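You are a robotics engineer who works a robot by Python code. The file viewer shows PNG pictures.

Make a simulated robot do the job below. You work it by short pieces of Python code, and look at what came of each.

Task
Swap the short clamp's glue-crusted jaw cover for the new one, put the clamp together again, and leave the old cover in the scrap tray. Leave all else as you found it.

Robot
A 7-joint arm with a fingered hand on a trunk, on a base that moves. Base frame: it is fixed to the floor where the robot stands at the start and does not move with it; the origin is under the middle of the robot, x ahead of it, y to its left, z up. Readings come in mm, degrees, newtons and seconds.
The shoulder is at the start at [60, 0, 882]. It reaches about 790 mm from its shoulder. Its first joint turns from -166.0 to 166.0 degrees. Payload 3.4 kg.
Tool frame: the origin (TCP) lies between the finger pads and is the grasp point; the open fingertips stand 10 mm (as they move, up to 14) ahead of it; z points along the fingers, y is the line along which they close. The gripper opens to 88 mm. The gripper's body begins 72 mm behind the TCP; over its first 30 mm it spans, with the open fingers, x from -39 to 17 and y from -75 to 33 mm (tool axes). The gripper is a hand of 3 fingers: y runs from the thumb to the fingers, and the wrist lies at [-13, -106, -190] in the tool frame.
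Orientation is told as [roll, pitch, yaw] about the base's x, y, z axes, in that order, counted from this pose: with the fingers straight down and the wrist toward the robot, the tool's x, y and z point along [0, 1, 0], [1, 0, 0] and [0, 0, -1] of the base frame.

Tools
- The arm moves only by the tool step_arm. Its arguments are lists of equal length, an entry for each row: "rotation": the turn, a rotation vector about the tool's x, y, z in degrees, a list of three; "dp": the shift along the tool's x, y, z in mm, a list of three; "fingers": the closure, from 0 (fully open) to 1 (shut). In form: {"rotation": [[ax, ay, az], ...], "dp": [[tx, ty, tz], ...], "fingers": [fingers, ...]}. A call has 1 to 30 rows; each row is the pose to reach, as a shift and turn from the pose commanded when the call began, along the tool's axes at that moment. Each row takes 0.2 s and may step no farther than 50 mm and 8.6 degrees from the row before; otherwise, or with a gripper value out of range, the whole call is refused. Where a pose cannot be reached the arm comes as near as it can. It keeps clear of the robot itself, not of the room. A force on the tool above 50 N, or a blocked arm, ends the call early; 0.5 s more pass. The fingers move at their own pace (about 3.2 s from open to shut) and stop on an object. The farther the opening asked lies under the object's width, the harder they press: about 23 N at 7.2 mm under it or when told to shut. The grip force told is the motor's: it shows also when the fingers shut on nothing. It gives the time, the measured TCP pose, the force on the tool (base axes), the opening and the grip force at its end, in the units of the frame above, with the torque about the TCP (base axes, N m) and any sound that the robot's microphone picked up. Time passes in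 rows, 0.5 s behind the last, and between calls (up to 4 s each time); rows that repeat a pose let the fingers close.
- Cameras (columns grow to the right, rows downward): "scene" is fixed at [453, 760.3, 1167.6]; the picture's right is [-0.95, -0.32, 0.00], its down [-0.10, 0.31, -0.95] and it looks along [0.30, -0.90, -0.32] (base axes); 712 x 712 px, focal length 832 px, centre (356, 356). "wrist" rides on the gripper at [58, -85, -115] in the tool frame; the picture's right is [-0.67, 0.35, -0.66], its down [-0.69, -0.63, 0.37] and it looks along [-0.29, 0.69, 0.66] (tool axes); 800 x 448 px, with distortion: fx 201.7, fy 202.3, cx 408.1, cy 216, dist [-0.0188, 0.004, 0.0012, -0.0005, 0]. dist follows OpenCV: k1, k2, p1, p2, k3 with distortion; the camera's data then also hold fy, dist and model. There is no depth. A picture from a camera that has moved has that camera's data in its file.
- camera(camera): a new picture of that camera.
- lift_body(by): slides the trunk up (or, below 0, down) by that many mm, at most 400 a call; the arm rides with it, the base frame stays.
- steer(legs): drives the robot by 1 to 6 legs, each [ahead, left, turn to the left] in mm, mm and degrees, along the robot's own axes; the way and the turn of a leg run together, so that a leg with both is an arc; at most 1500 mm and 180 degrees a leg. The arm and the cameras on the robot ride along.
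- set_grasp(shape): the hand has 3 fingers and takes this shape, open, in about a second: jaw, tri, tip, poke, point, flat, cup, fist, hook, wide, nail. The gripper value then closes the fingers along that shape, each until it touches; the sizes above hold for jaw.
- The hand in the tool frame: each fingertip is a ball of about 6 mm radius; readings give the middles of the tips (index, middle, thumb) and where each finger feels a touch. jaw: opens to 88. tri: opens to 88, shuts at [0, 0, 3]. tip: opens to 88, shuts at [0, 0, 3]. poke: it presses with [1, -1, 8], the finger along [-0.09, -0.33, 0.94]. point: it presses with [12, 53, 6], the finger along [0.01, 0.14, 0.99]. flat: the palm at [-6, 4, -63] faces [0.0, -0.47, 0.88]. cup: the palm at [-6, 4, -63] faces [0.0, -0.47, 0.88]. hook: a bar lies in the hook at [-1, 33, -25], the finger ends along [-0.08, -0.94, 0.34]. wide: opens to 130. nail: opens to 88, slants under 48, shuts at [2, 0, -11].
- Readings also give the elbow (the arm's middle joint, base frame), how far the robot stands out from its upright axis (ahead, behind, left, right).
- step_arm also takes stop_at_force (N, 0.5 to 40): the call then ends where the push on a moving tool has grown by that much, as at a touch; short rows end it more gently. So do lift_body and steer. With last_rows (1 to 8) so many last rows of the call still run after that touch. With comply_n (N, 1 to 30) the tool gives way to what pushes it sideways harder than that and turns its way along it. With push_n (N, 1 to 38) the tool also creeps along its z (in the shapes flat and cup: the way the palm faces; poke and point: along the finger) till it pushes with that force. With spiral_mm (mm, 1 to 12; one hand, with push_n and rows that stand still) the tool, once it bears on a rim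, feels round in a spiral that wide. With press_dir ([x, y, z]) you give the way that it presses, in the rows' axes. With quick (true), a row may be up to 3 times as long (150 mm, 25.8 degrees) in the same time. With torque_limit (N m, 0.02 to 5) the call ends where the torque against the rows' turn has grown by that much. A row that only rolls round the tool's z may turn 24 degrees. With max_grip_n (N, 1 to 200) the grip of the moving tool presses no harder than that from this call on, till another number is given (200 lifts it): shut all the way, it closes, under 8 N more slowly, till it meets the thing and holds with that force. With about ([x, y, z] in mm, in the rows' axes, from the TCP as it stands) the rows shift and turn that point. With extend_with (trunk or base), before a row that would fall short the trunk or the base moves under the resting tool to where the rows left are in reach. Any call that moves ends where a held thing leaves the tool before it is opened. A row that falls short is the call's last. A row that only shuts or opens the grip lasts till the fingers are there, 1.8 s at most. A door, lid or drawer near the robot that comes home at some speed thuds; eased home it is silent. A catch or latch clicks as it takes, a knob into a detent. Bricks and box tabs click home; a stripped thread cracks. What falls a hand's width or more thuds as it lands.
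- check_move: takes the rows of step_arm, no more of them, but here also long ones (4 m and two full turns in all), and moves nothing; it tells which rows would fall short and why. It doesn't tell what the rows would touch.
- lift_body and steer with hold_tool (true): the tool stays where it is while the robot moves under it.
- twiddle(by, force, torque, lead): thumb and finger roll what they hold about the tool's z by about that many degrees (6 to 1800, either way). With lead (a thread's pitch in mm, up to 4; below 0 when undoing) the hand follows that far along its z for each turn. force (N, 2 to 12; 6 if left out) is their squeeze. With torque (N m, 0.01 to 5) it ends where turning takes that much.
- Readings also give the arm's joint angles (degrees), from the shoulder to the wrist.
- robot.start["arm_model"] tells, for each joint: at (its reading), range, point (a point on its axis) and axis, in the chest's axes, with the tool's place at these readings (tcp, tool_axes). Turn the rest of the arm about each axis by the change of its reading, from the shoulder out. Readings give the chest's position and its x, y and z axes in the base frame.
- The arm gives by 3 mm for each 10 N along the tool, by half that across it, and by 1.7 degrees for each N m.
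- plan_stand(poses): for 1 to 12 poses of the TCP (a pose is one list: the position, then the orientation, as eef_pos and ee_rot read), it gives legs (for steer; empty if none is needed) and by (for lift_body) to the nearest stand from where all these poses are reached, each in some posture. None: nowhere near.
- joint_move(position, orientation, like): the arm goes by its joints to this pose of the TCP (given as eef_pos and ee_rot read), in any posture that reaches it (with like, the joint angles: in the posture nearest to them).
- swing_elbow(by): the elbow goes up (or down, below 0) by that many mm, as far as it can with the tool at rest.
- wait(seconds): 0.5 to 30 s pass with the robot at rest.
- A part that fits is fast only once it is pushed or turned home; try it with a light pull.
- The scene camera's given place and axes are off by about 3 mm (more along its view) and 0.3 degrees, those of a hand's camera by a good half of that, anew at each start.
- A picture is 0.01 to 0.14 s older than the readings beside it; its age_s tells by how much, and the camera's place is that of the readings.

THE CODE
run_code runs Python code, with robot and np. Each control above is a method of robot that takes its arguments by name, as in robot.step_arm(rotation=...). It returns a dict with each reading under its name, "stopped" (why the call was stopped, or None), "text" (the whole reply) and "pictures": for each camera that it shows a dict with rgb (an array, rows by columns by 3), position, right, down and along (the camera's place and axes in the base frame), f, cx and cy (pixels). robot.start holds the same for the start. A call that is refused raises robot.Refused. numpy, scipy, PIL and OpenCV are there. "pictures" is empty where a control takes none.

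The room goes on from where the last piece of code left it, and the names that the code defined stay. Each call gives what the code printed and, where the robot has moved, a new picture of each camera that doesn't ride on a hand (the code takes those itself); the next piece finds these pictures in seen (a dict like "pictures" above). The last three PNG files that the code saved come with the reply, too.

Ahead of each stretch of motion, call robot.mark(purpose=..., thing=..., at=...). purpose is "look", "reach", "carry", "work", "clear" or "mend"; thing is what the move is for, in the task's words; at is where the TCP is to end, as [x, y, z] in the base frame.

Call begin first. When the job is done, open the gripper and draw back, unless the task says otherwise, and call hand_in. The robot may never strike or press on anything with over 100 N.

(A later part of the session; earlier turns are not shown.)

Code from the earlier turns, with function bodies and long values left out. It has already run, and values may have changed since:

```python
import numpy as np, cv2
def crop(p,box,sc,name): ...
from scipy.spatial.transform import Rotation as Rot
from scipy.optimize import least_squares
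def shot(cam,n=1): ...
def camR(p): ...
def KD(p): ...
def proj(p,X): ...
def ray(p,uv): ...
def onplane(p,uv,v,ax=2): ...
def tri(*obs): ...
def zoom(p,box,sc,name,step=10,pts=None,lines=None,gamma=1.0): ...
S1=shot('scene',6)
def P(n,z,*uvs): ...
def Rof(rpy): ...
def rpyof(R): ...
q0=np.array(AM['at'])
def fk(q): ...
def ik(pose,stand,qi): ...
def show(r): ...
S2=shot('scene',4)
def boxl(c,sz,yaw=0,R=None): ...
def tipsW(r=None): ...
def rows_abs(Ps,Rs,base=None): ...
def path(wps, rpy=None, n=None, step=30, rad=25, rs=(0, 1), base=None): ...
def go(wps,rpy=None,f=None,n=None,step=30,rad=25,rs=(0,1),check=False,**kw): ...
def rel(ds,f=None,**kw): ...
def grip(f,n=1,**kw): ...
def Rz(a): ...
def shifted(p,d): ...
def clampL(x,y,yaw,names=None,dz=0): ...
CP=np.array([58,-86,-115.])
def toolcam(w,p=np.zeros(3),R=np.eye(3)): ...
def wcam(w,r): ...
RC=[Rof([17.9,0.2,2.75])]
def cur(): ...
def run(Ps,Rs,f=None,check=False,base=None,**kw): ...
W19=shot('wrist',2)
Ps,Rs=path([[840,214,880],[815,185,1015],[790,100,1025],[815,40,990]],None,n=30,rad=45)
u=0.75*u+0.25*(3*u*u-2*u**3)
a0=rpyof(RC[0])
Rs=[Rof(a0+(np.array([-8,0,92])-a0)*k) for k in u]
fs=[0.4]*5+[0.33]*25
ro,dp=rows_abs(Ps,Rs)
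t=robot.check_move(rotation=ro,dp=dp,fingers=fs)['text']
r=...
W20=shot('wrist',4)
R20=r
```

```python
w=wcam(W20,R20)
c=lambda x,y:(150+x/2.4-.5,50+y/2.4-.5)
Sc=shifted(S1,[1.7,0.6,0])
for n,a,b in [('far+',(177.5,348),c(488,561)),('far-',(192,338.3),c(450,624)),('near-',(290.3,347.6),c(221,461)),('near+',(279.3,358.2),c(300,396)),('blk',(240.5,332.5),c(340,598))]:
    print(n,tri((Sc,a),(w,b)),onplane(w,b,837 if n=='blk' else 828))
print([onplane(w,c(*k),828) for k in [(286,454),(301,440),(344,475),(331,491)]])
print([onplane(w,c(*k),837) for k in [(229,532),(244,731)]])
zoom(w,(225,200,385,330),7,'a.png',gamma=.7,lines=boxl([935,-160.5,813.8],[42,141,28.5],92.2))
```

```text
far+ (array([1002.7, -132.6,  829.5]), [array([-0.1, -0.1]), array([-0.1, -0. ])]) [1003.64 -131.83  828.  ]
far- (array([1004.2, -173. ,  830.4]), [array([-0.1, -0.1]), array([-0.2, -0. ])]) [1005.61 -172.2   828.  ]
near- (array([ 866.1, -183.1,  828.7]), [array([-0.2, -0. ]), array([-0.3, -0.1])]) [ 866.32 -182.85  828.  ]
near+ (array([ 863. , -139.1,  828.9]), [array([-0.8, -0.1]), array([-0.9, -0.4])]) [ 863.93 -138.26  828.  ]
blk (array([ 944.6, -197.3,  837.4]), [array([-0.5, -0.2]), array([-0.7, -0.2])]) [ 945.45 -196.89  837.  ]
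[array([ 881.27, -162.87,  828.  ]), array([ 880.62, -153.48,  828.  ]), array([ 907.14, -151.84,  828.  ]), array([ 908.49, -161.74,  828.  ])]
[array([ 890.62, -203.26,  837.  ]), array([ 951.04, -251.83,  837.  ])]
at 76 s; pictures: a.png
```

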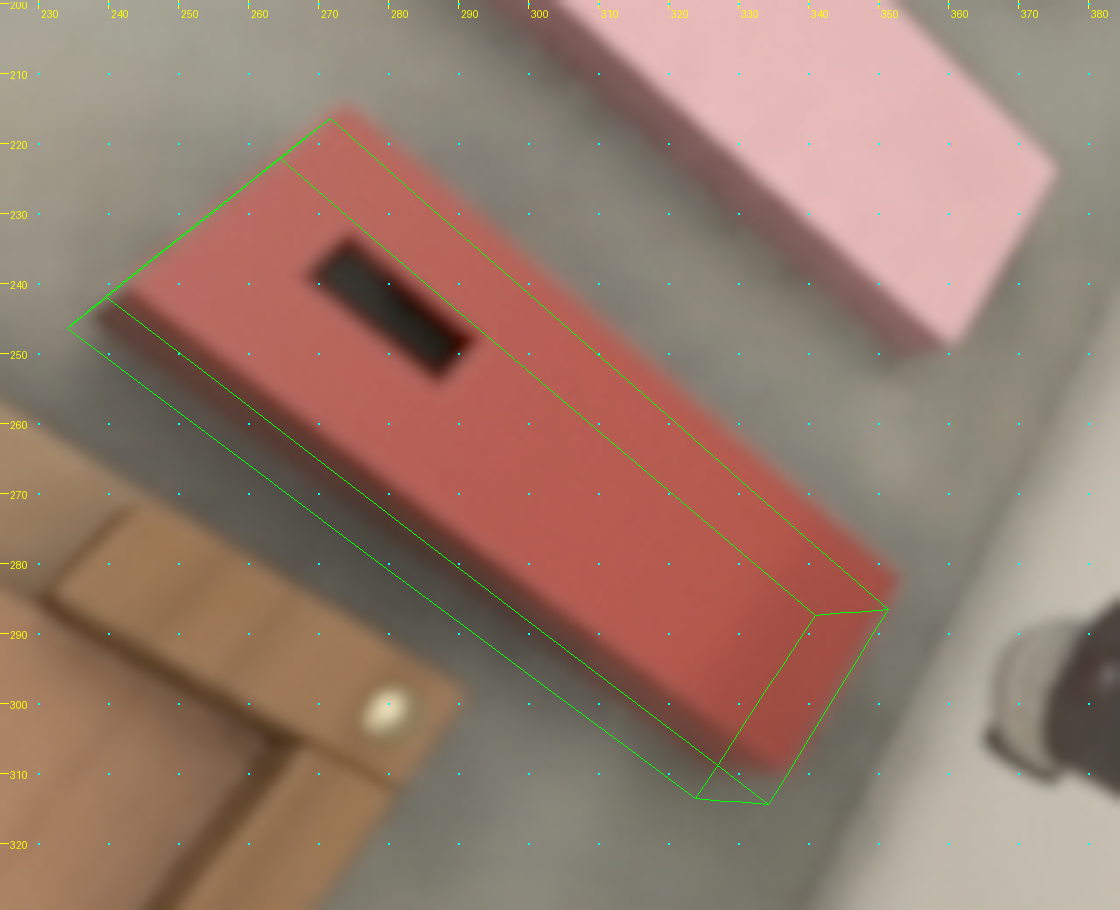

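```python
RC[0]=Rof([-8.1,0.1,91.7])
robot.mark(purpose='reach',thing="new jaw cover",at=[961,-154.5,819])
r=go([[961,-154.5,880],[961,-154.5,820]],[-8,0,93.3],f=0.33,step=30,rad=30,rs=(0,0.7))
S21=shot('scene',4);W21=shot('wrist',4); R21=r
zoom(wcam(W21,r),(270,130,470,340),5,'a.png',gamma=.6,pts=tipsW(),lines=boxl([935,-156.3,813.8],[42,140,28.5],93.3))
zoom(S21,(150,280,310,400),7,'c.png',gamma=.75,step=20,pts=tipsW())
```

```text
{'stopped': None, 'clock': 77.8, 'eef_pos': [961.3, -154.2, 818.4], 'ee_rot': [-8.0, 0.1, 93.0], 'force': [-0.1, -0.3, -0.2], 'ft_torque': [-0.02, -0.04, 0.0], 'grip_width': 58.1, 'gripper_force': 0.0, 'fingertips': [[4.9, 35.9, 2.6], [-9.1, 35.9, 2.9], [0.3, -35.5, 2.8]], 'joint angles': [29.6, 57.7, 37.5, 62.0, 7.3, 66.8, -106.0]}
   > joints allow a turn about the tool's z of: [90.0, -30.0]
at 78 s; pictures: scene, a.png, c.png
```

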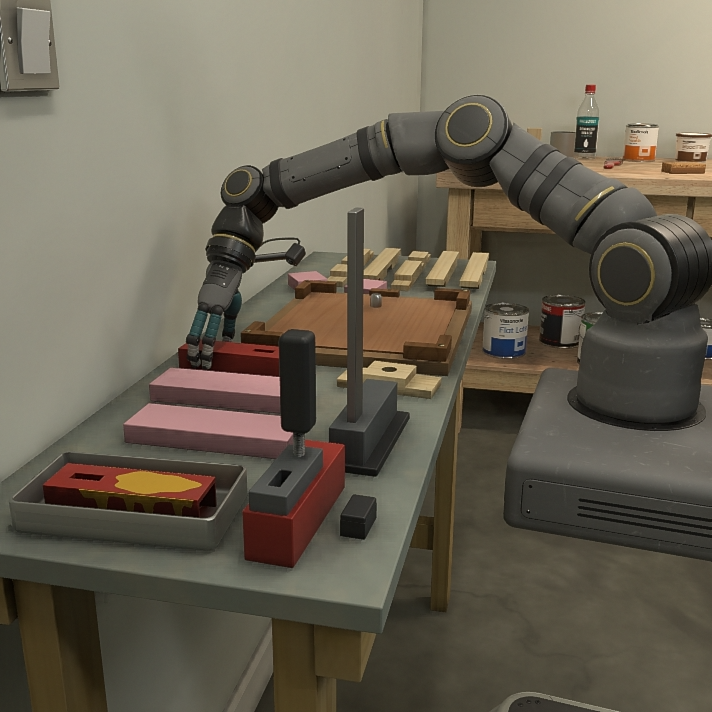

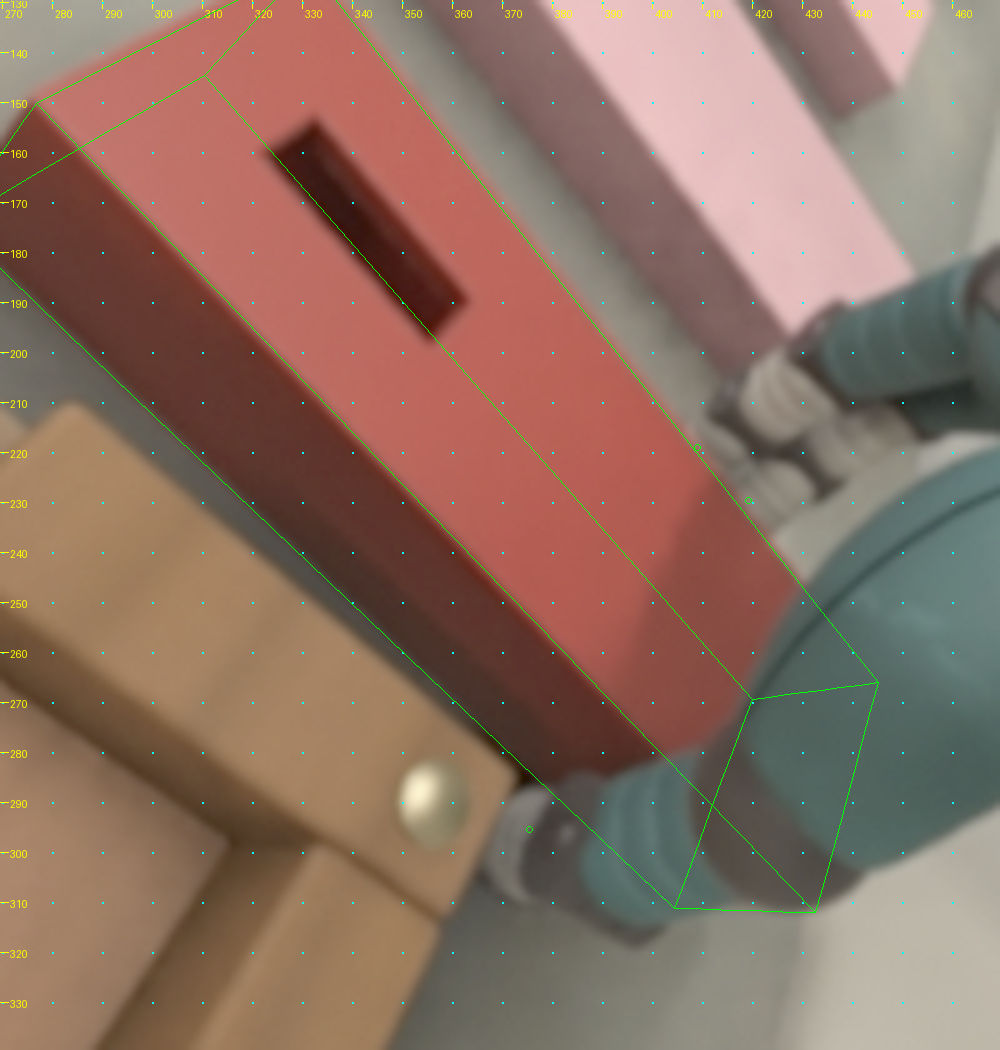

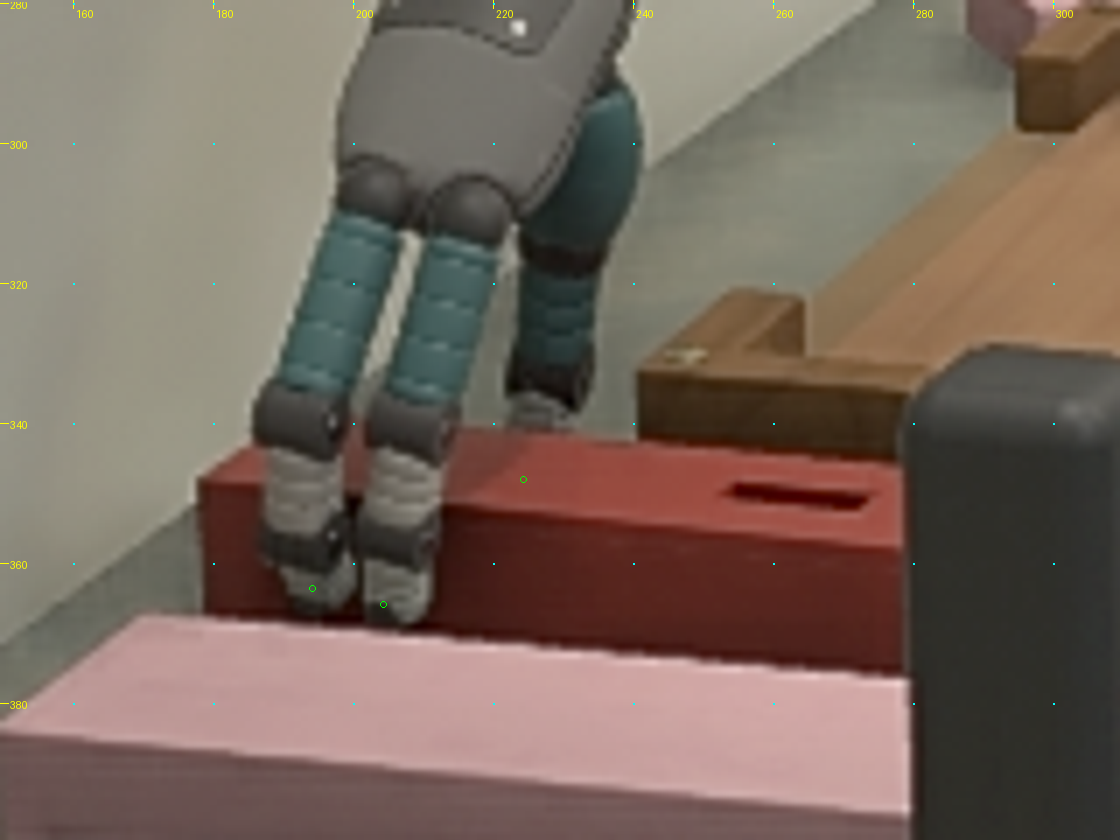

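```python
r=rel([[0,0.8,0.5]]*2,[0.4,1.0],max_grip_n=20)
W22=shot('wrist',4); R22=r
if 28<r['grip_width']<44:
    robot.mark(purpose='carry',thing="new jaw cover",at=[705,-26,1088])
    Ps,Rs=path([[960,-153,890],[831,-197,1088]],[-8,0,2.8],step=32,rad=40,rs=(0.25,1))
    ro,dp=rows_abs(Ps,Rs); t=robot.check_move(rotation=ro,dp=dp,fingers=[1]*len(dp))['text']; print(t)
    if t.startswith('every'):
        r=run(Ps,Rs)
        if not r['stopped']:
            r=show(robot.steer(legs=[[-127,170,0]])); print(r['robot x, y, heading'])
S23=shot('scene',4);W23=shot('wrist',4); R23=r
zoom(W22,(250,100,470,340),4.5,'b.png',gamma=.6)
zoom(W23,(250,100,470,340),4.5,'a.png',gamma=.6)
zoom(S23,(300,100,450,260),6,'c.png',gamma=.75,step=20,pts=tipsW())
```

```text
{'stopped': None, 'clock': 79.7, 'eef_pos': [960.0, -155.1, 818.1], 'ee_rot': [-8.1, 0.1, 93.0], 'force': [0.6, -0.7, 1.1], 'ft_torque': [-0.01, 0.01, -0.03], 'grip_width': 36.3, 'gripper_force': 19.2, 'fingertips': [[5.4, 25.7, 3.0], [-9.8, 25.4, 2.4], [0.1, -23.4, 2.7]], 'joint angles': [29.8, 57.4, 37.5, 62.4, 7.4, 66.6, -106.0]}
   > touch: [[5.2, 21.9, 3.0], [-10.0, 22.6, 2.9], [-0.1, -21.1, 2.2]]
   > joints allow a turn about the tool's z of: [90.0, -30.0]
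every row is in reach
fingertips at the last pose, as now bent (base frame): [[857.0, -191.0, 1086.0], [858.0, -205.0, 1088.0], [808.0, -198.0, 1087.0]]
{'stopped': None, 'clock': 85.0, 'eef_pos': [833.6, -195.0, 1090.0], 'ee_rot': [-8.2, 0.1, 2.7], 'force': [0.4, -0.1, -0.7], 'ft_torque': [-0.03, -0.02, 0.0], 'grip_width': 35.6, 'gripper_force': 20.4, 'fingertips': [[5.4, 25.7, 3.0], [-9.8, 25.4, 2.4], [0.1, -23.4, 2.7]], 'joint angles': [50.3, -15.6, 38.0, 99.4, 13.3, 55.5, -19.5]}
   > touch: [[4.8, 21.2, 2.8], [-10.1, 22.6, 2.6], [-0.4, -20.7, 2.4]]
   > joints allow a turn about the tool's z of: [120.0, -100.0]
{'stopped': None, 'clock': 86.7, 'eef_pos': [704.6, -25.1, 1089.8], 'ee_rot': [-8.1, 0.1, 2.6], 'force': [0.5, 0.4, -0.3], 'ft_torque': [0.01, 0.01, 0.01], 'grip_width': 35.6, 'gripper_force': 19.7, 'fingertips': [[5.4, 25.7, 3.0], [-9.8, 25.4, 2.4], [0.1, -23.4, 2.7]], 'joint angles': [50.4, -15.4, 38.1, 99.3, 13.2, 55.4, -19.5]}
   > touch: [[5.6, 22.4, 3.2], [-10.2, 22.8, 3.8], [0.3, -21.4, 2.3]]
[247.1, 0.3, 0.0]
at 87 s; pictures: scene, b.png, a.png, c.png
```

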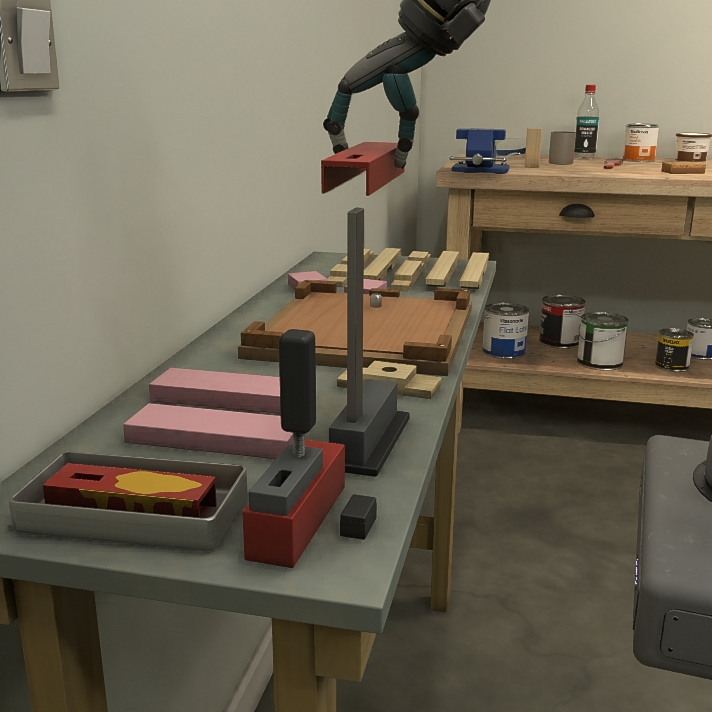

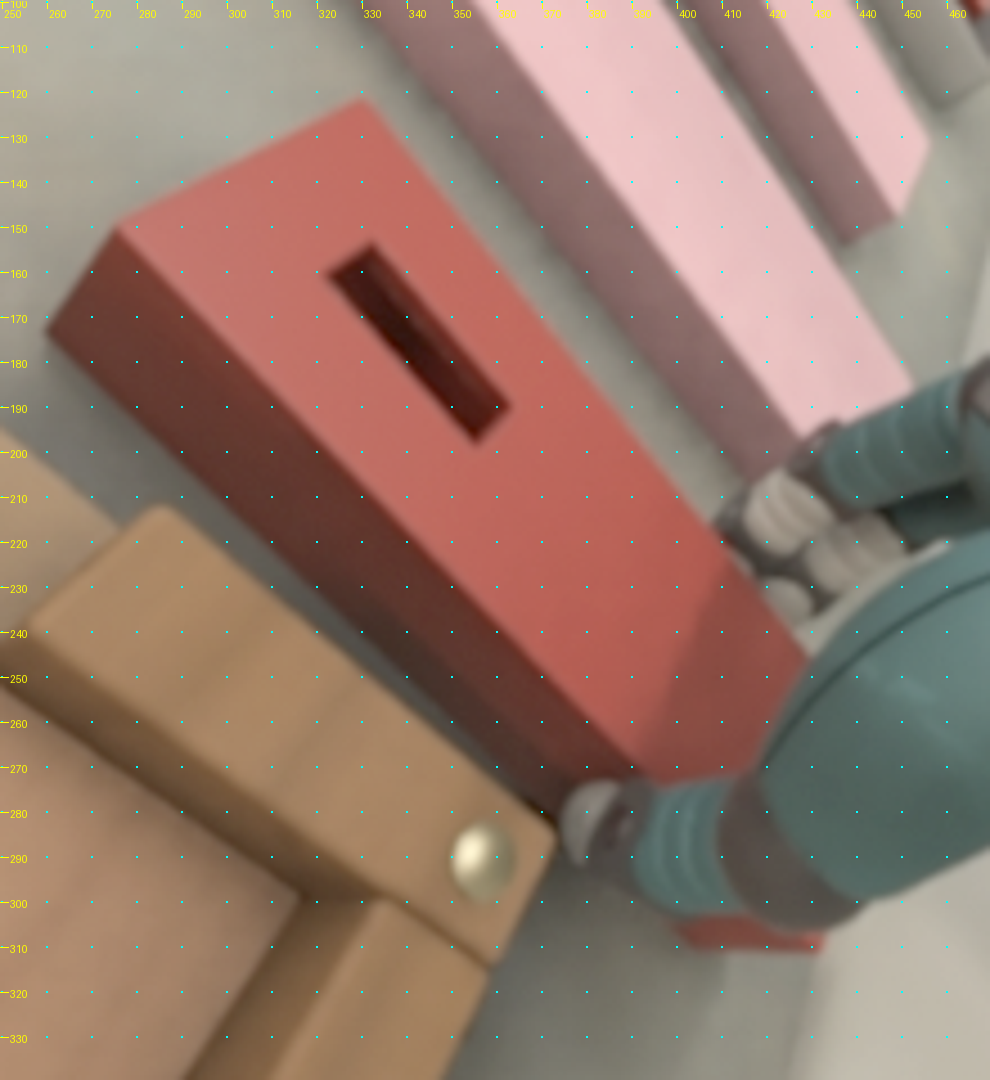

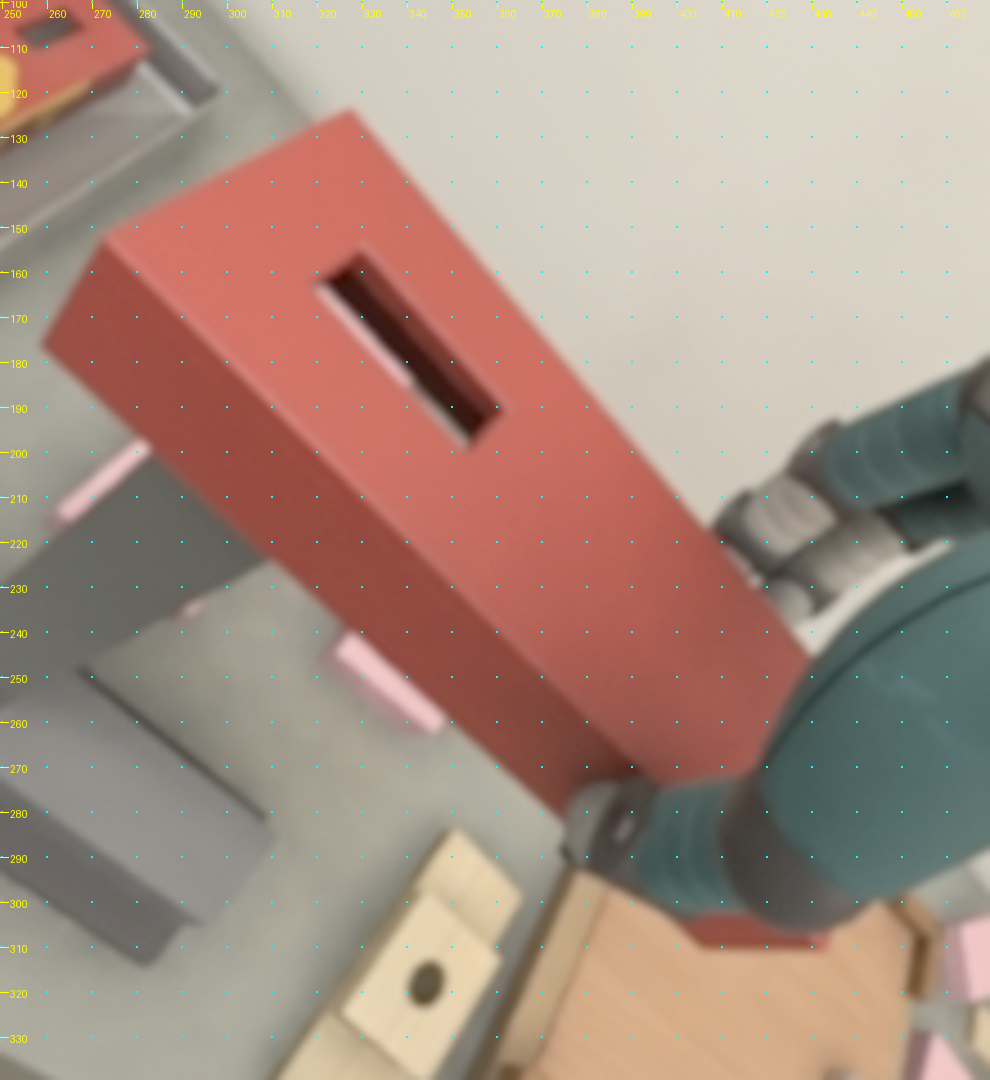

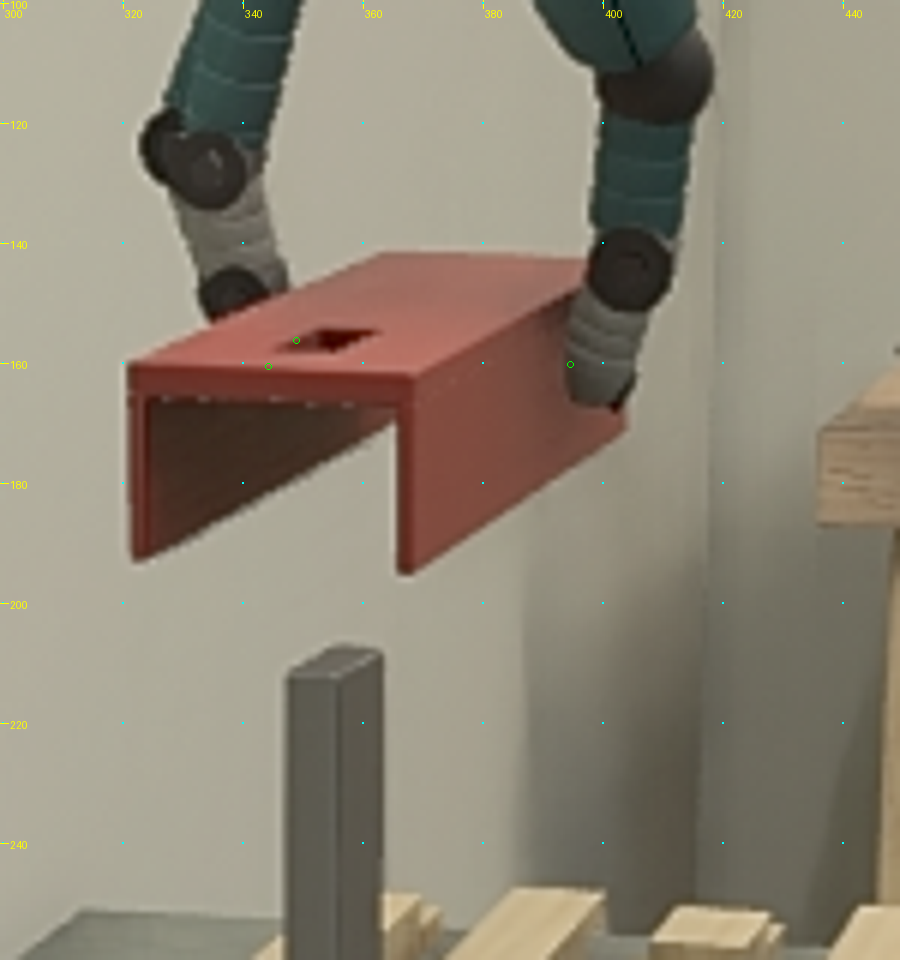

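```python
from scipy.ndimage import map_coordinates, gaussian_filter1d
def edgepts(p,A,B,n=10,rng=2.5):
    X=np.linspace(A,B,n); q=proj(p,X); d=q[-1]-q[0]; d/=np.linalg.norm(d); nr=np.array([-d[1],d[0]])
    s=np.arange(-rng-2,rng+2.01,0.1); out=[]; im=p['rgb'].astype(float)
    for k in q:
        pr=0
        for o in(-.7,0,.7):
            uv=k+o*d+np.outer(s,nr); pr=pr+np.array([map_coordinates(im[:,:,c],[uv[:,1],uv[:,0]],order=1) for c in range(3)])/3
        g=np.linalg.norm(gaussian_filter1d(pr,6,axis=1,order=1,mode='nearest'),axis=0)*10
        m=np.abs(s)<=rng; i=np.argmax(g*m)
        out.append(k+s[i]*nr if (g[i]>2.5 and abs(s[i])<rng-.15) else [np.nan]*2)
    return np.array(out),nr
def pert(p,d):
    q=dict(p); R=Rot.from_rotvec(d[3:],degrees=True).as_matrix(); q['position']=p['position']+d[:3]
    for k in('right','down','along'): q[k]=R@p[k]
    return q
def fit(cams,edges,par0,sig,rngs=(3,2,1.5),draw=None):
    # edges(par)-> list of (cam name,A,B); par: dict of arrays; par['w'] perturbs the wrist camera
    keys=list(par0); x0=np.concatenate([np.atleast_1d(par0[k]).astype(float) for k in keys]); sg=np.concatenate([np.broadcast_to(sig[k],np.shape(np.atleast_1d(par0[k]))) for k in keys]).astype(float)
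    def un(x):
        o={};i=0
        for k in keys: n=np.size(par0[k]); o[k]=x[i:i+n]; i+=n
        return o
    cm=lambda par:{k:(pert(c,par[k]) if k in par else c) for k,c in cams.items()}
    x=x0.copy()
    for rg in rngs:
        par=un(x); C=cm(par); M=[edgepts(C[c],A,B,rng=rg) for c,A,B in edges(par)]
        def res(x,split=False):
            par=un(x); C=cm(par); o=[np.nan_to_num((proj(C[c],np.linspace(A,B,10))-m)@nr) for (c,A,B),(m,nr) in zip(edges(par),M)]
            return o if split else np.r_[np.concatenate(o)/0.6,(x-x0)/sg]
        x=least_squares(res,x,loss='soft_l1',x_scale=sg).x
    par=un(x); C=cm(par)
    print('edge res',np.array([np.median(o) for o in res(x,True)]))
    if draw:
        for c,(box,sc,name) in draw.items(): zoom(C[c],box,sc,name,gamma=.6,step=20,lines=[(A,B) for k,A,B in edges(par) if k==c])
    return par
def frame(v):
    R=Rot.from_euler('xyz',v[3:6],degrees=True).as_matrix(); return lambda *a: v[:3]+R@np.array(a,float)
def baredges(par,zs=(900,1040),zw=(985,1030)):
    b=frame(np.r_[par['bar'][:2],0,0,0,par['bar'][2]]); t,w=4-.25,12-.25
    E=[('s',b(t,w,zs[0]),b(t,w,zs[1])),('s',b(-t,-w,zs[0]),b(-t,-w,zs[1]))]
    E+=[('w',b(-t,w+.25,zw[0]),b(-t,w+.25,zw[1])),('w',b(-t,-w,zw[0]),b(-t,-w,zw[1]))]
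    return E
def covedges(par):
    c=frame(par['cov']); h,e,H,sx,sy=par['dim']
    E=[('w',c(-h,25,0),c(-h,-50,0)),('w',c(h,25,0),c(h,-40,0)),('w',c(-17,e,0),c(17,e,0)),('w',c(-h,e,-3),c(-h,e,-25)),('w',c(-h,25,-H),c(-h,-50,-H)),
       ('w',c(-3,sy,0),c(3,sy,0)),('w',c(-3,-sy,0),c(3,-sy,0)),('w',c(sx,-10,0),c(sx,10,0)),
       ('s',c(h,e,-3),c(h,e,-26)),('s',c(-18,e,0),c(18,e,0)),('s',c(h,25,0),c(h,-10,0)),('s',c(-h,25,-H),c(-h,-100,-H)),('s',c(18,e-140,0),c(-10,e-140,0)),('s',c(-h,e,-3),c(-h,e,-26))]
    return E
par=fit(dict(s=shifted(S23,[1.7,.6,0]),w=wcam(W23,R23)),lambda p:covedges(p)+baredges(p),
 dict(cov=[701.8,42,1097.5,-1,0,3],bar=[700.3,41,3],dim=[21,30,28,5,13.3],w=np.zeros(6)),
 dict(cov=[5,5,5,3,3,3],bar=[2,2,.2],dim=[.5,.5,.7,.5,.5],w=[1.5,1.5,1.5,.25,.25,.25]),
 draw=dict(s=((300,120,430,260),7,'c.png'),w=((235,100,440,310),5,'a.png')))
print(par); print('slot-bar',frame(par['cov'])(0,0,-3)[:2]-par['bar'][:2]); P23=par
```

```text
edge res [-0.15  0.02 -0.1  -0.05  0.5  -0.04  0.06 -0.   -0.09 -0.29 -0.19 -0.33  0.16 -0.02  0.93 -0.32  0.45 -0.88]
{'cov': array([ 701.52,   43.54, 1096.13,   -2.23,   -1.89,    2.62]), 'bar': array([699.57,  42.87,   2.59]), 'dim': array([20.31, 28.94, 28.97,  4.93, 13.42]), 'w': array([ 3.42,  1.04, -4.58,  0.14, -0.26, -0.16])}
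slot-bar [2.05 0.55]
at 87 s; pictures: c.png, a.png
```

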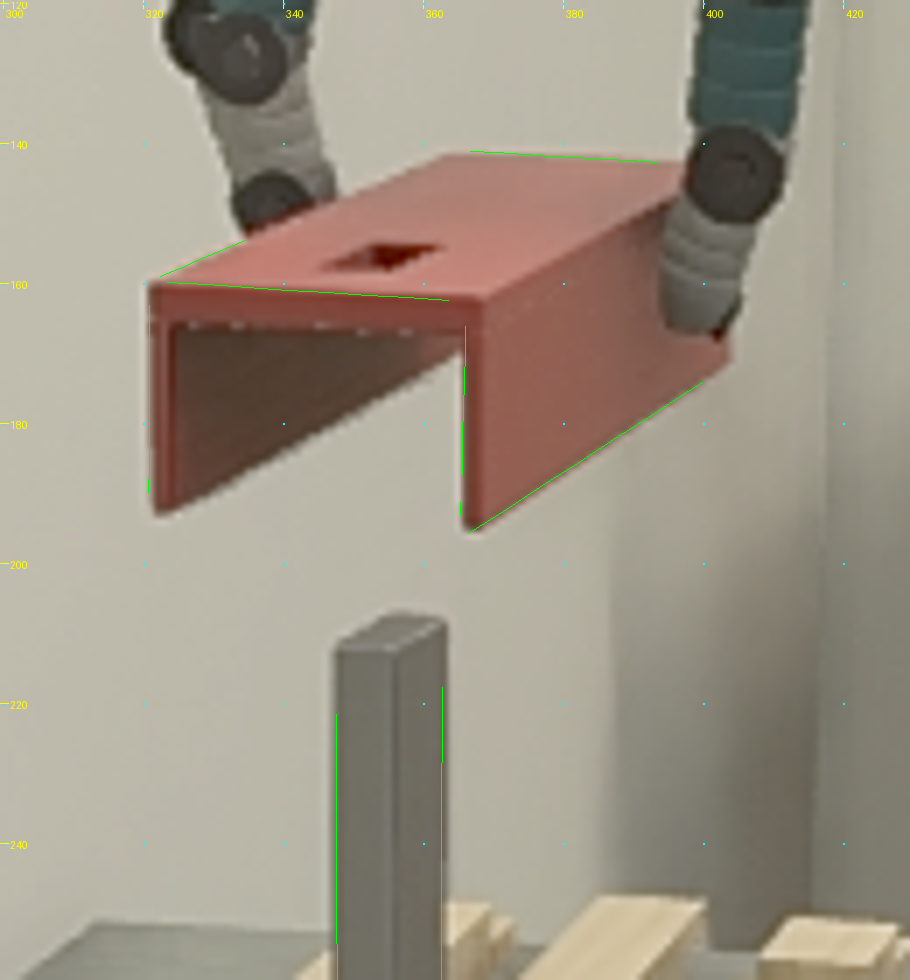

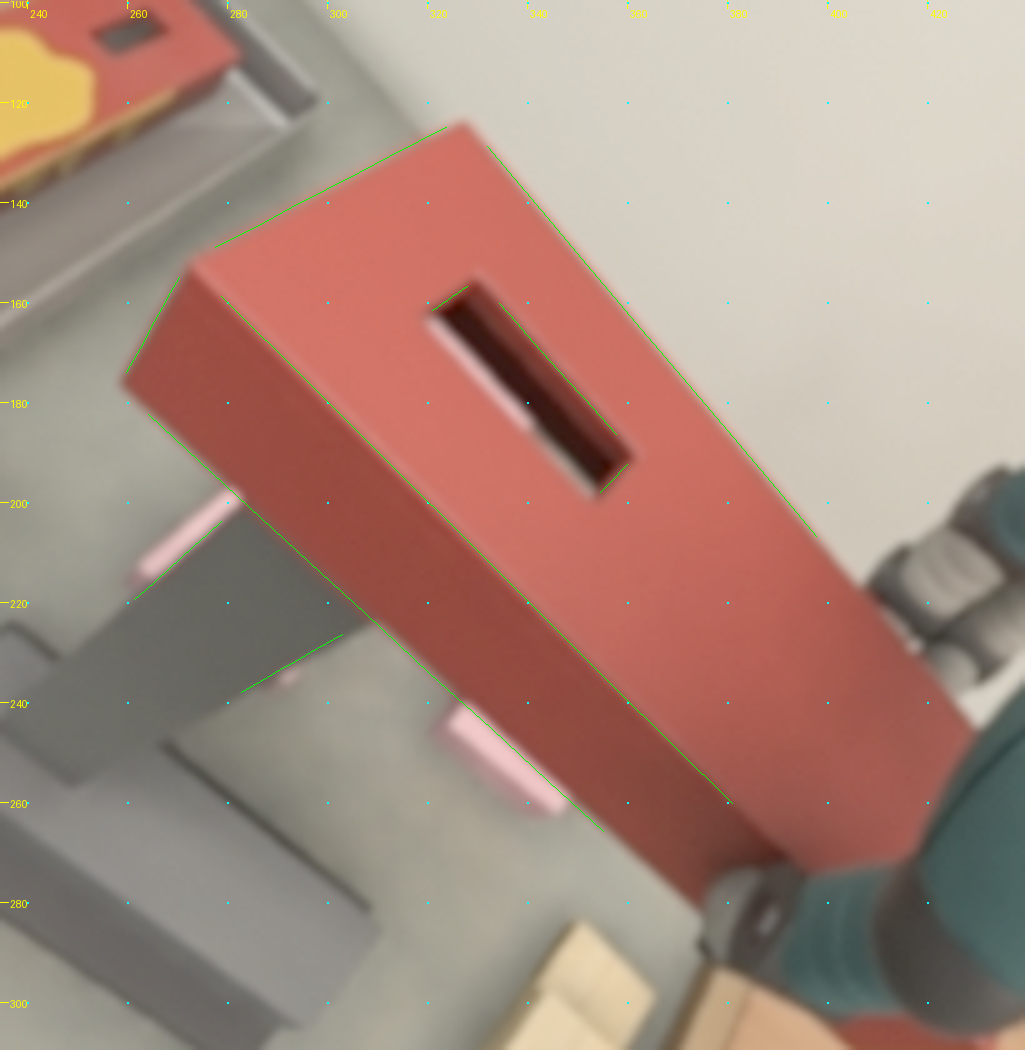

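```python
def baredges(par,zs=(960,1040),zw=(965,1030),far=False):
    b=frame(np.r_[par['bar'][:2],0,0,0,par['bar'][2]]); t,w=par['bd']
    E=[('s',b(t-.2,w-.2,zs[0]),b(t-.2,w-.2,zs[1])),('s',b(-t+.2,-w+.2,zs[0]),b(-t+.2,-w+.2,zs[1]))]
    k=t if far else -t
    E+=[('w',b(k,w,zw[0]),b(k,w,zw[1])),('w',b(-t,-w+.1,zw[0]),b(-t,-w+.1,zw[1]))]
    return E
_cov=covedges
def covedges(par):
    c=frame(par['cov']); h,e,H,sx,sy=par['dim']; t=par['t'][0]
    return _cov(par)[:-1]+[('s',c(-h+t,e,-12),c(-h+t,e,-26)),('s',c(h-t,25,-H),c(h-t,-90,-H))]
def fitcov(S,W,R,cov0,zw=(965,1030),zs=(960,1040)):
    par=fit(dict(s=shifted(S,[1.7,.6,0]),w=wcam(W,R)),lambda p:covedges(p)+baredges(p,zs,zw),
     dict(cov=cov0,bar=[700.3,41,3],bd=[4.3,12.5],t=[2.5],dim=[21,30,28,5,13.3],w=np.zeros(6)),
     dict(cov=[5,5,5,3,3,3],bar=[2,2,.2],bd=[.3,.3],t=.3,dim=[.5,.5,.7,.5,.5],w=[1.5,1.5,1.5,.25,.25,.25]),
     draw=dict(s=((300,120,430,260),7,'c.png'),w=((235,100,440,310),5,'a.png')))
    print(par); print('slot-bar',frame(par['cov'])(0,0,-3)[:2]-par['bar'][:2]); return par
P23=fitcov(S23,W23,R23,[701.3,42,1097.5,-1.5,0,3])
# yaw of the clamp from its foot plate and fixed jaw
Sx=shifted(S23,[1.7,.6,0])
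zoom(Sx,(305,370,425,485),8,'b.png',gamma=.6,lines=clampL(700.3,41,3,['plate'])+boxl(np.array([700.3,41,0])+Rz(3)@[0,-38,825.5],[35,136,38],3))
```

```text
edge res [-0.1  -0.02  0.11  0.14  0.19 -0.04  0.03 -0.   -0.09 -0.05 -0.    0.06  0.06  0.07 -0.21  0.09 -0.1   0.01 -0.04]
{'cov': array([ 700.84,   42.51, 1096.34,   -2.22,   -0.61,    2.92]), 'bar': array([700.13,  41.36,   2.99]), 'bd': array([ 4.49, 13.22]), 't': array([2.47]), 'dim': array([21.4 , 29.93, 28.55,  5.12, 13.92]), 'w': array([ 0.09,  0.15, -0.19, -0.  ,  0.08, -0.04])}
slot-bar [0.75 1.04]
at 87 s; pictures: c.png, a.png, b.png
```

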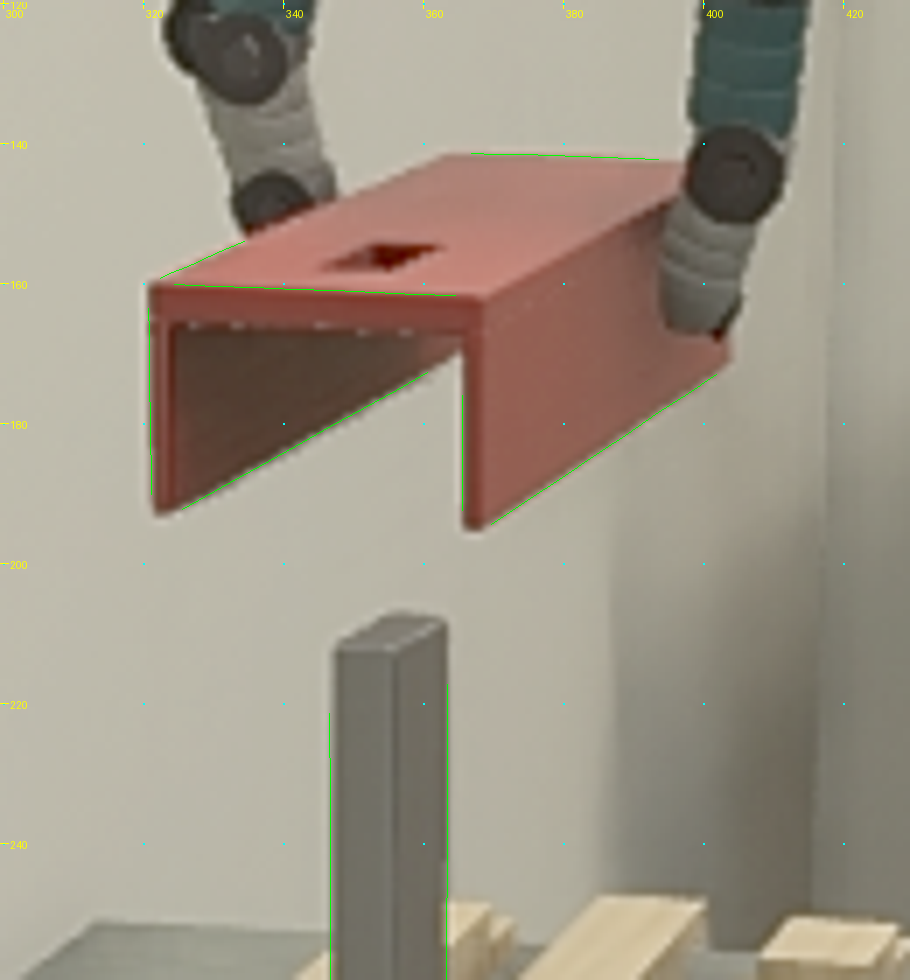

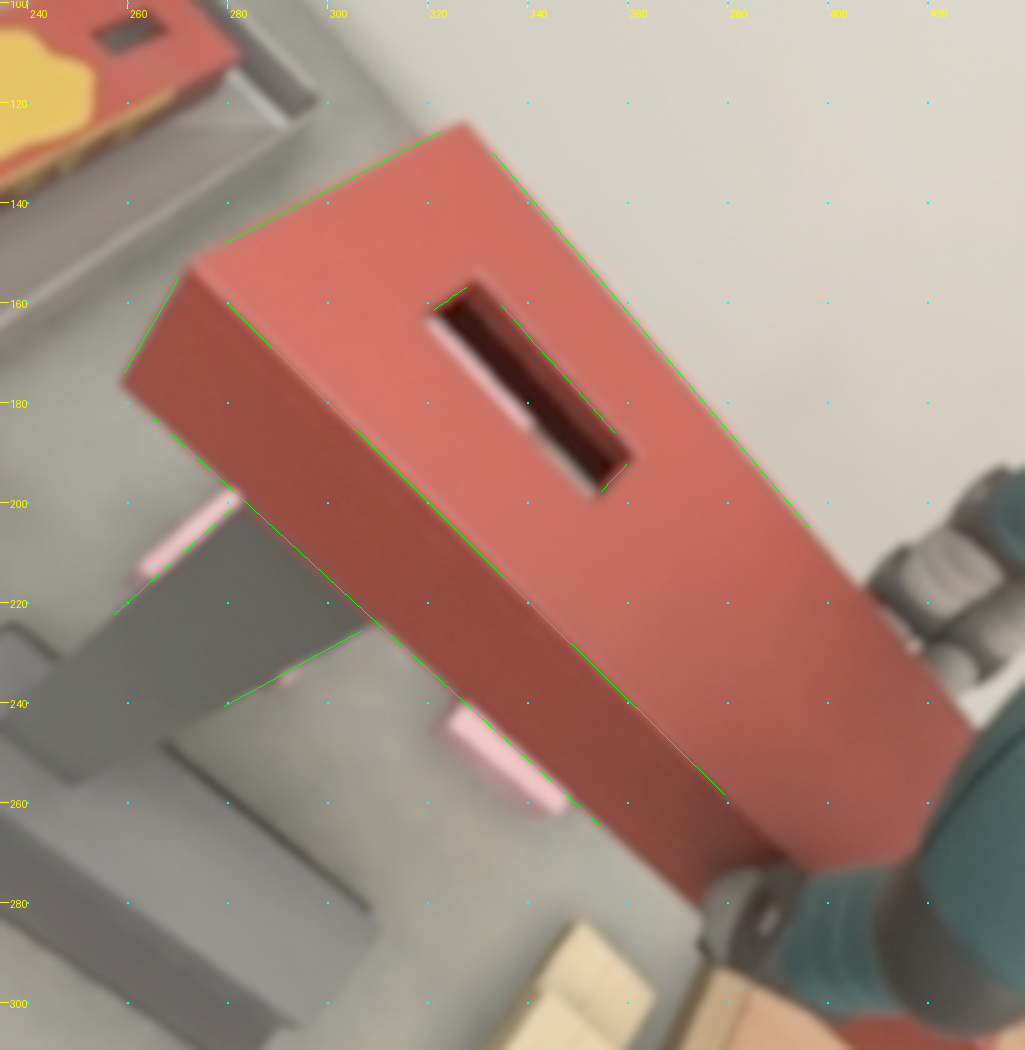

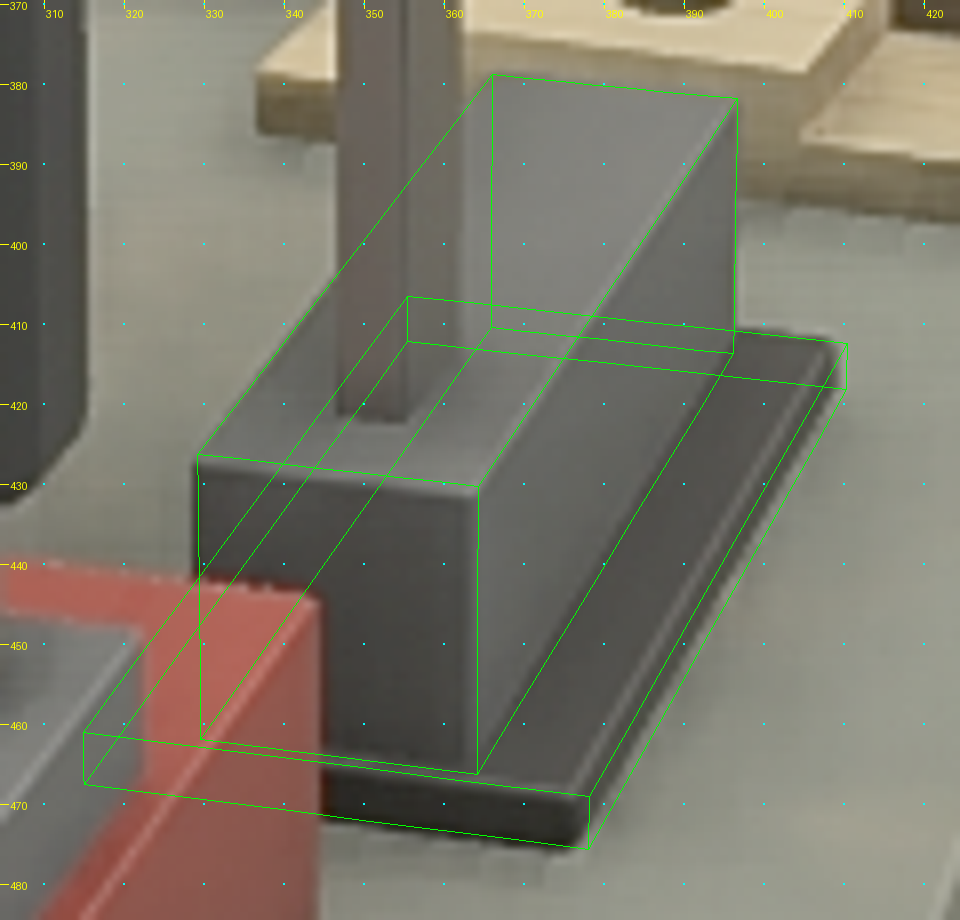

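```python
RC[0]=Rof([-8.05,0.05,2.7])
def movept(pt,to,drot,n=5,**kw):
    p,R=cur(); D=Rot.from_rotvec(drot,degrees=True).as_matrix()
    p1=np.array(to,float)+D@(p-np.array(pt,float))
    return go([p1],D@R,n=n,**kw)
robot.mark(purpose='work',thing="new jaw cover",at=[704,-26,839])
r=movept(P23['cov'][:3],[P23['bar'][0],P23['bar'][1],1057.5],[2.0,0.4,0.1],n=6)
S24=shot('scene',4);W24=shot('wrist',4); R24=r
P24=fitcov(S24,W24,R24,[700.2,41.4,1057.5,-.2,-.2,3],zw=(935,990),zs=(930,1010))
```

```text
{'stopped': None, 'clock': 88.4, 'eef_pos': [704.1, -25.8, 1050.0], 'ee_rot': [-6.2, 0.2, 2.6], 'force': [-0.1, -0.3, -1.0], 'ft_torque': [-0.02, 0.02, 0.0], 'grip_width': 35.6, 'gripper_force': 19.8, 'fingertips': [[5.4, 25.7, 3.0], [-9.8, 25.4, 2.4], [0.1, -23.4, 2.7]], 'joint angles': [48.5, -15.8, 36.4, 107.4, 16.2, 48.7, -21.7]}
   > touch: [[4.8, 21.7, 3.2], [-9.0, 23.6, 2.8], [0.3, -20.5, 1.9]]
   > joints allow a turn about the tool's z of: [130.0, -110.0]
edge res [-0.11  0.1  -0.01  0.11  0.07 -0.01  0.1   0.    0.13 -0.11 -0.08 -0.15  0.02 -0.18  0.1   0.1   0.11  0.09 -0.04]
{'cov': array([ 700.76,   41.59, 1057.41,   -0.39,   -1.24,    2.69]), 'bar': array([700.46,  41.24,   2.99]), 'bd': array([ 4.49, 12.88]), 't': array([3.5]), 'dim': array([20.89, 29.48, 28.55,  5.01, 13.66]), 'w': array([ 1.86,  0.37, -3.4 , -0.02,  0.01, -0.14])}
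slot-bar [0.37 0.34]
at 88 s; pictures: scene, c.png, a.png
```

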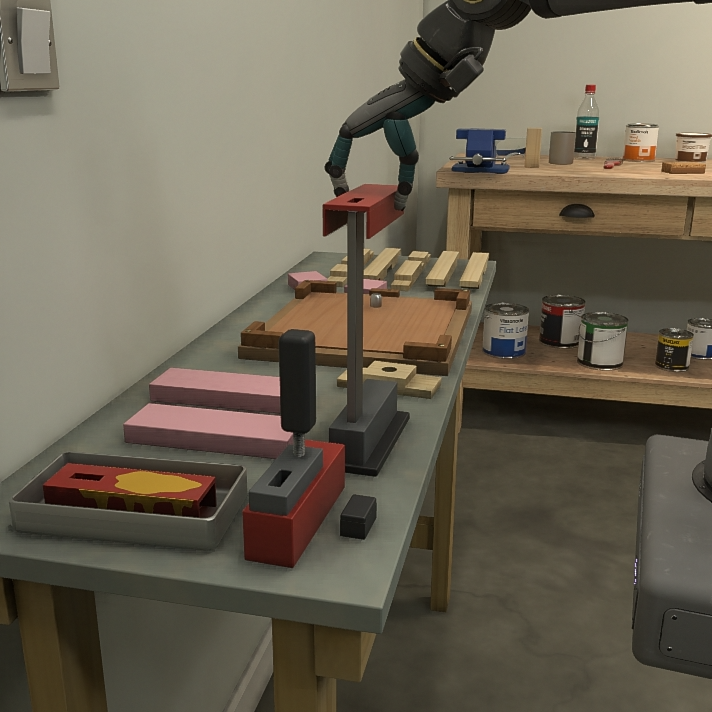

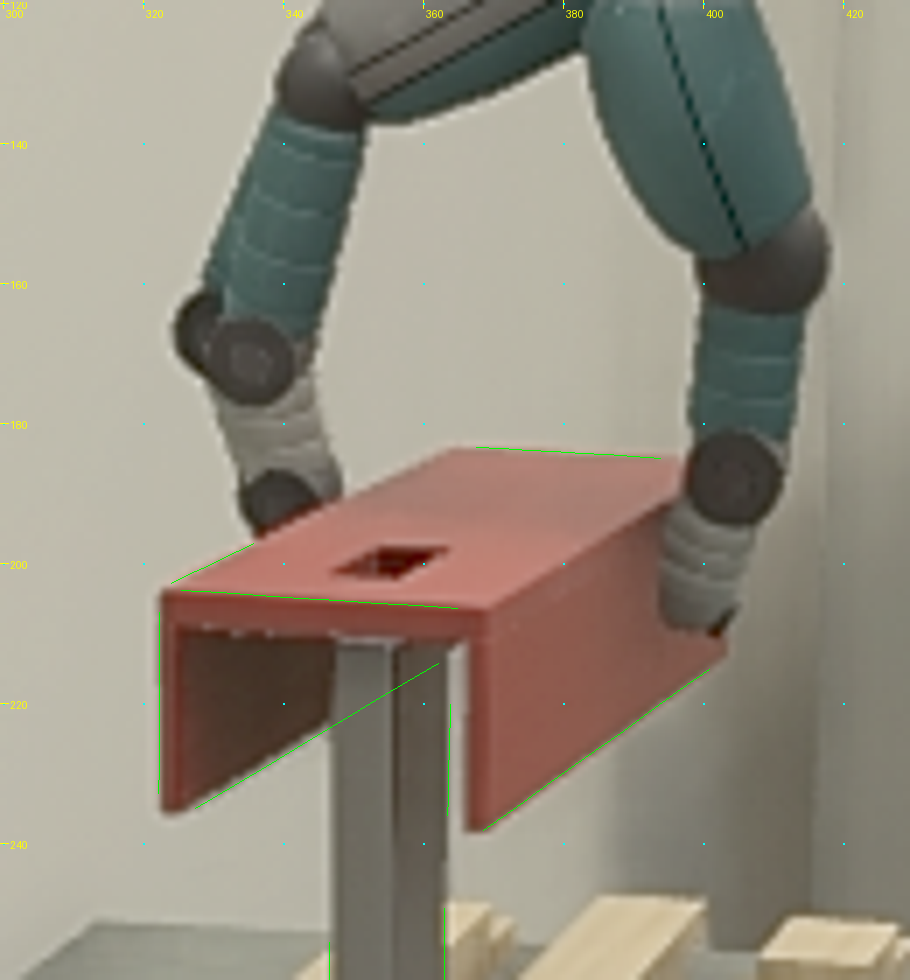

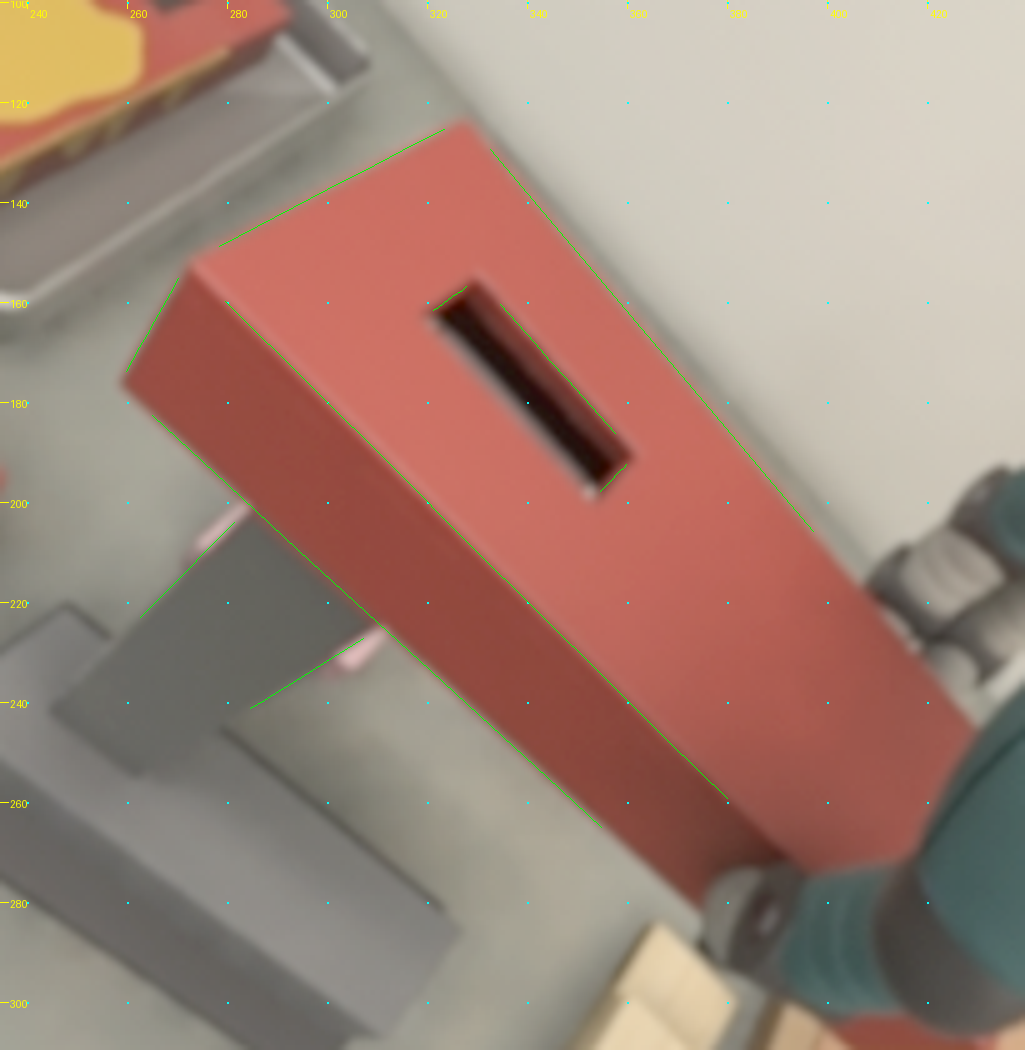

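```python
def covedges2(par): return _cov(par)[:-1]
def fitcov2(S,W,R,cov0,zw,zs):
    par=fit(dict(s=shifted(S,[1.7,.6,0]),w=wcam(W,R)),lambda p:covedges2(p)+baredges(p,zs,zw),
     dict(cov=cov0,bar=[700.15,41.3,3],bd=P23['bd'],dim=P23['dim'],w=np.zeros(6)),
     dict(cov=[5,5,5,1,.5,1],bar=[2,2,.2],bd=[.1,.2],dim=.05,w=[1.5,1.5,1.5,.25,.25,.25]),rngs=(2,1.5,1.2))
    print(par); print('slot-bar',frame(par['cov'])(0,0,-3)[:2]-par['bar'][:2]); return par
P24=fitcov2(S24,W24,R24,[700.2,41.4,1057.5,-.2,-.2,3],zw=(950,992),zs=(985,1022))
d=P24['bar'][:2]-frame(P24['cov'])(0,0,-3)[:2]
if np.linalg.norm(d)<1:
    r=rel([[d[0],d[1],-z] for z in (1.5,3,4.5,6,7.5,9,11,14)],stop_at_force=2.5)
    S25=shot('scene',4);W25=shot('wrist',4); R25=r
    zoom(W25,(250,100,470,340),4.5,'a.png',gamma=.6)
    zoom(S25,(300,120,430,260),7,'c.png',gamma=.75,step=20)
```

```text
edge res [-0.1   0.1   0.05  0.15  0.1  -0.04  0.06  0.    0.02  0.02 -0.03  0.1   0.01  0.   -0.1  -0.01  0.04]
{'cov': array([ 700.43,   41.45, 1057.59,   -0.38,   -0.55,    3.08]), 'bar': array([700.26,  40.94,   2.98]), 'bd': array([ 4.51, 13.19]), 'dim': array([21.4 , 29.93, 28.54,  5.12, 13.91]), 'w': array([ 0.32, -0.  , -1.27, -0.07,  0.17,  0.07])}
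slot-bar [0.2  0.49]
{'stopped': None, 'clock': 90.6, 'eef_pos': [702.2, -26.4, 1034.9], 'ee_rot': [-6.3, 0.1, 2.7], 'force': [1.1, 0.8, -0.6], 'ft_torque': [-0.01, 0.0, -0.04], 'grip_width': 35.6, 'gripper_force': 19.8, 'fingertips': [[5.4, 25.7, 3.0], [-9.8, 25.4, 2.4], [0.1, -23.4, 2.7]], 'joint angles': [48.0, -15.8, 36.2, 110.2, 16.6, 46.0, -22.3]}
   > touch: [[4.9, 21.9, 2.7], [-9.5, 23.1, 2.9], [0.1, -20.7, 2.4]]
   > joints allow a turn about the tool's z of: [130.0, -120.0]
at 91 s; pictures: scene, a.png, c.png
```

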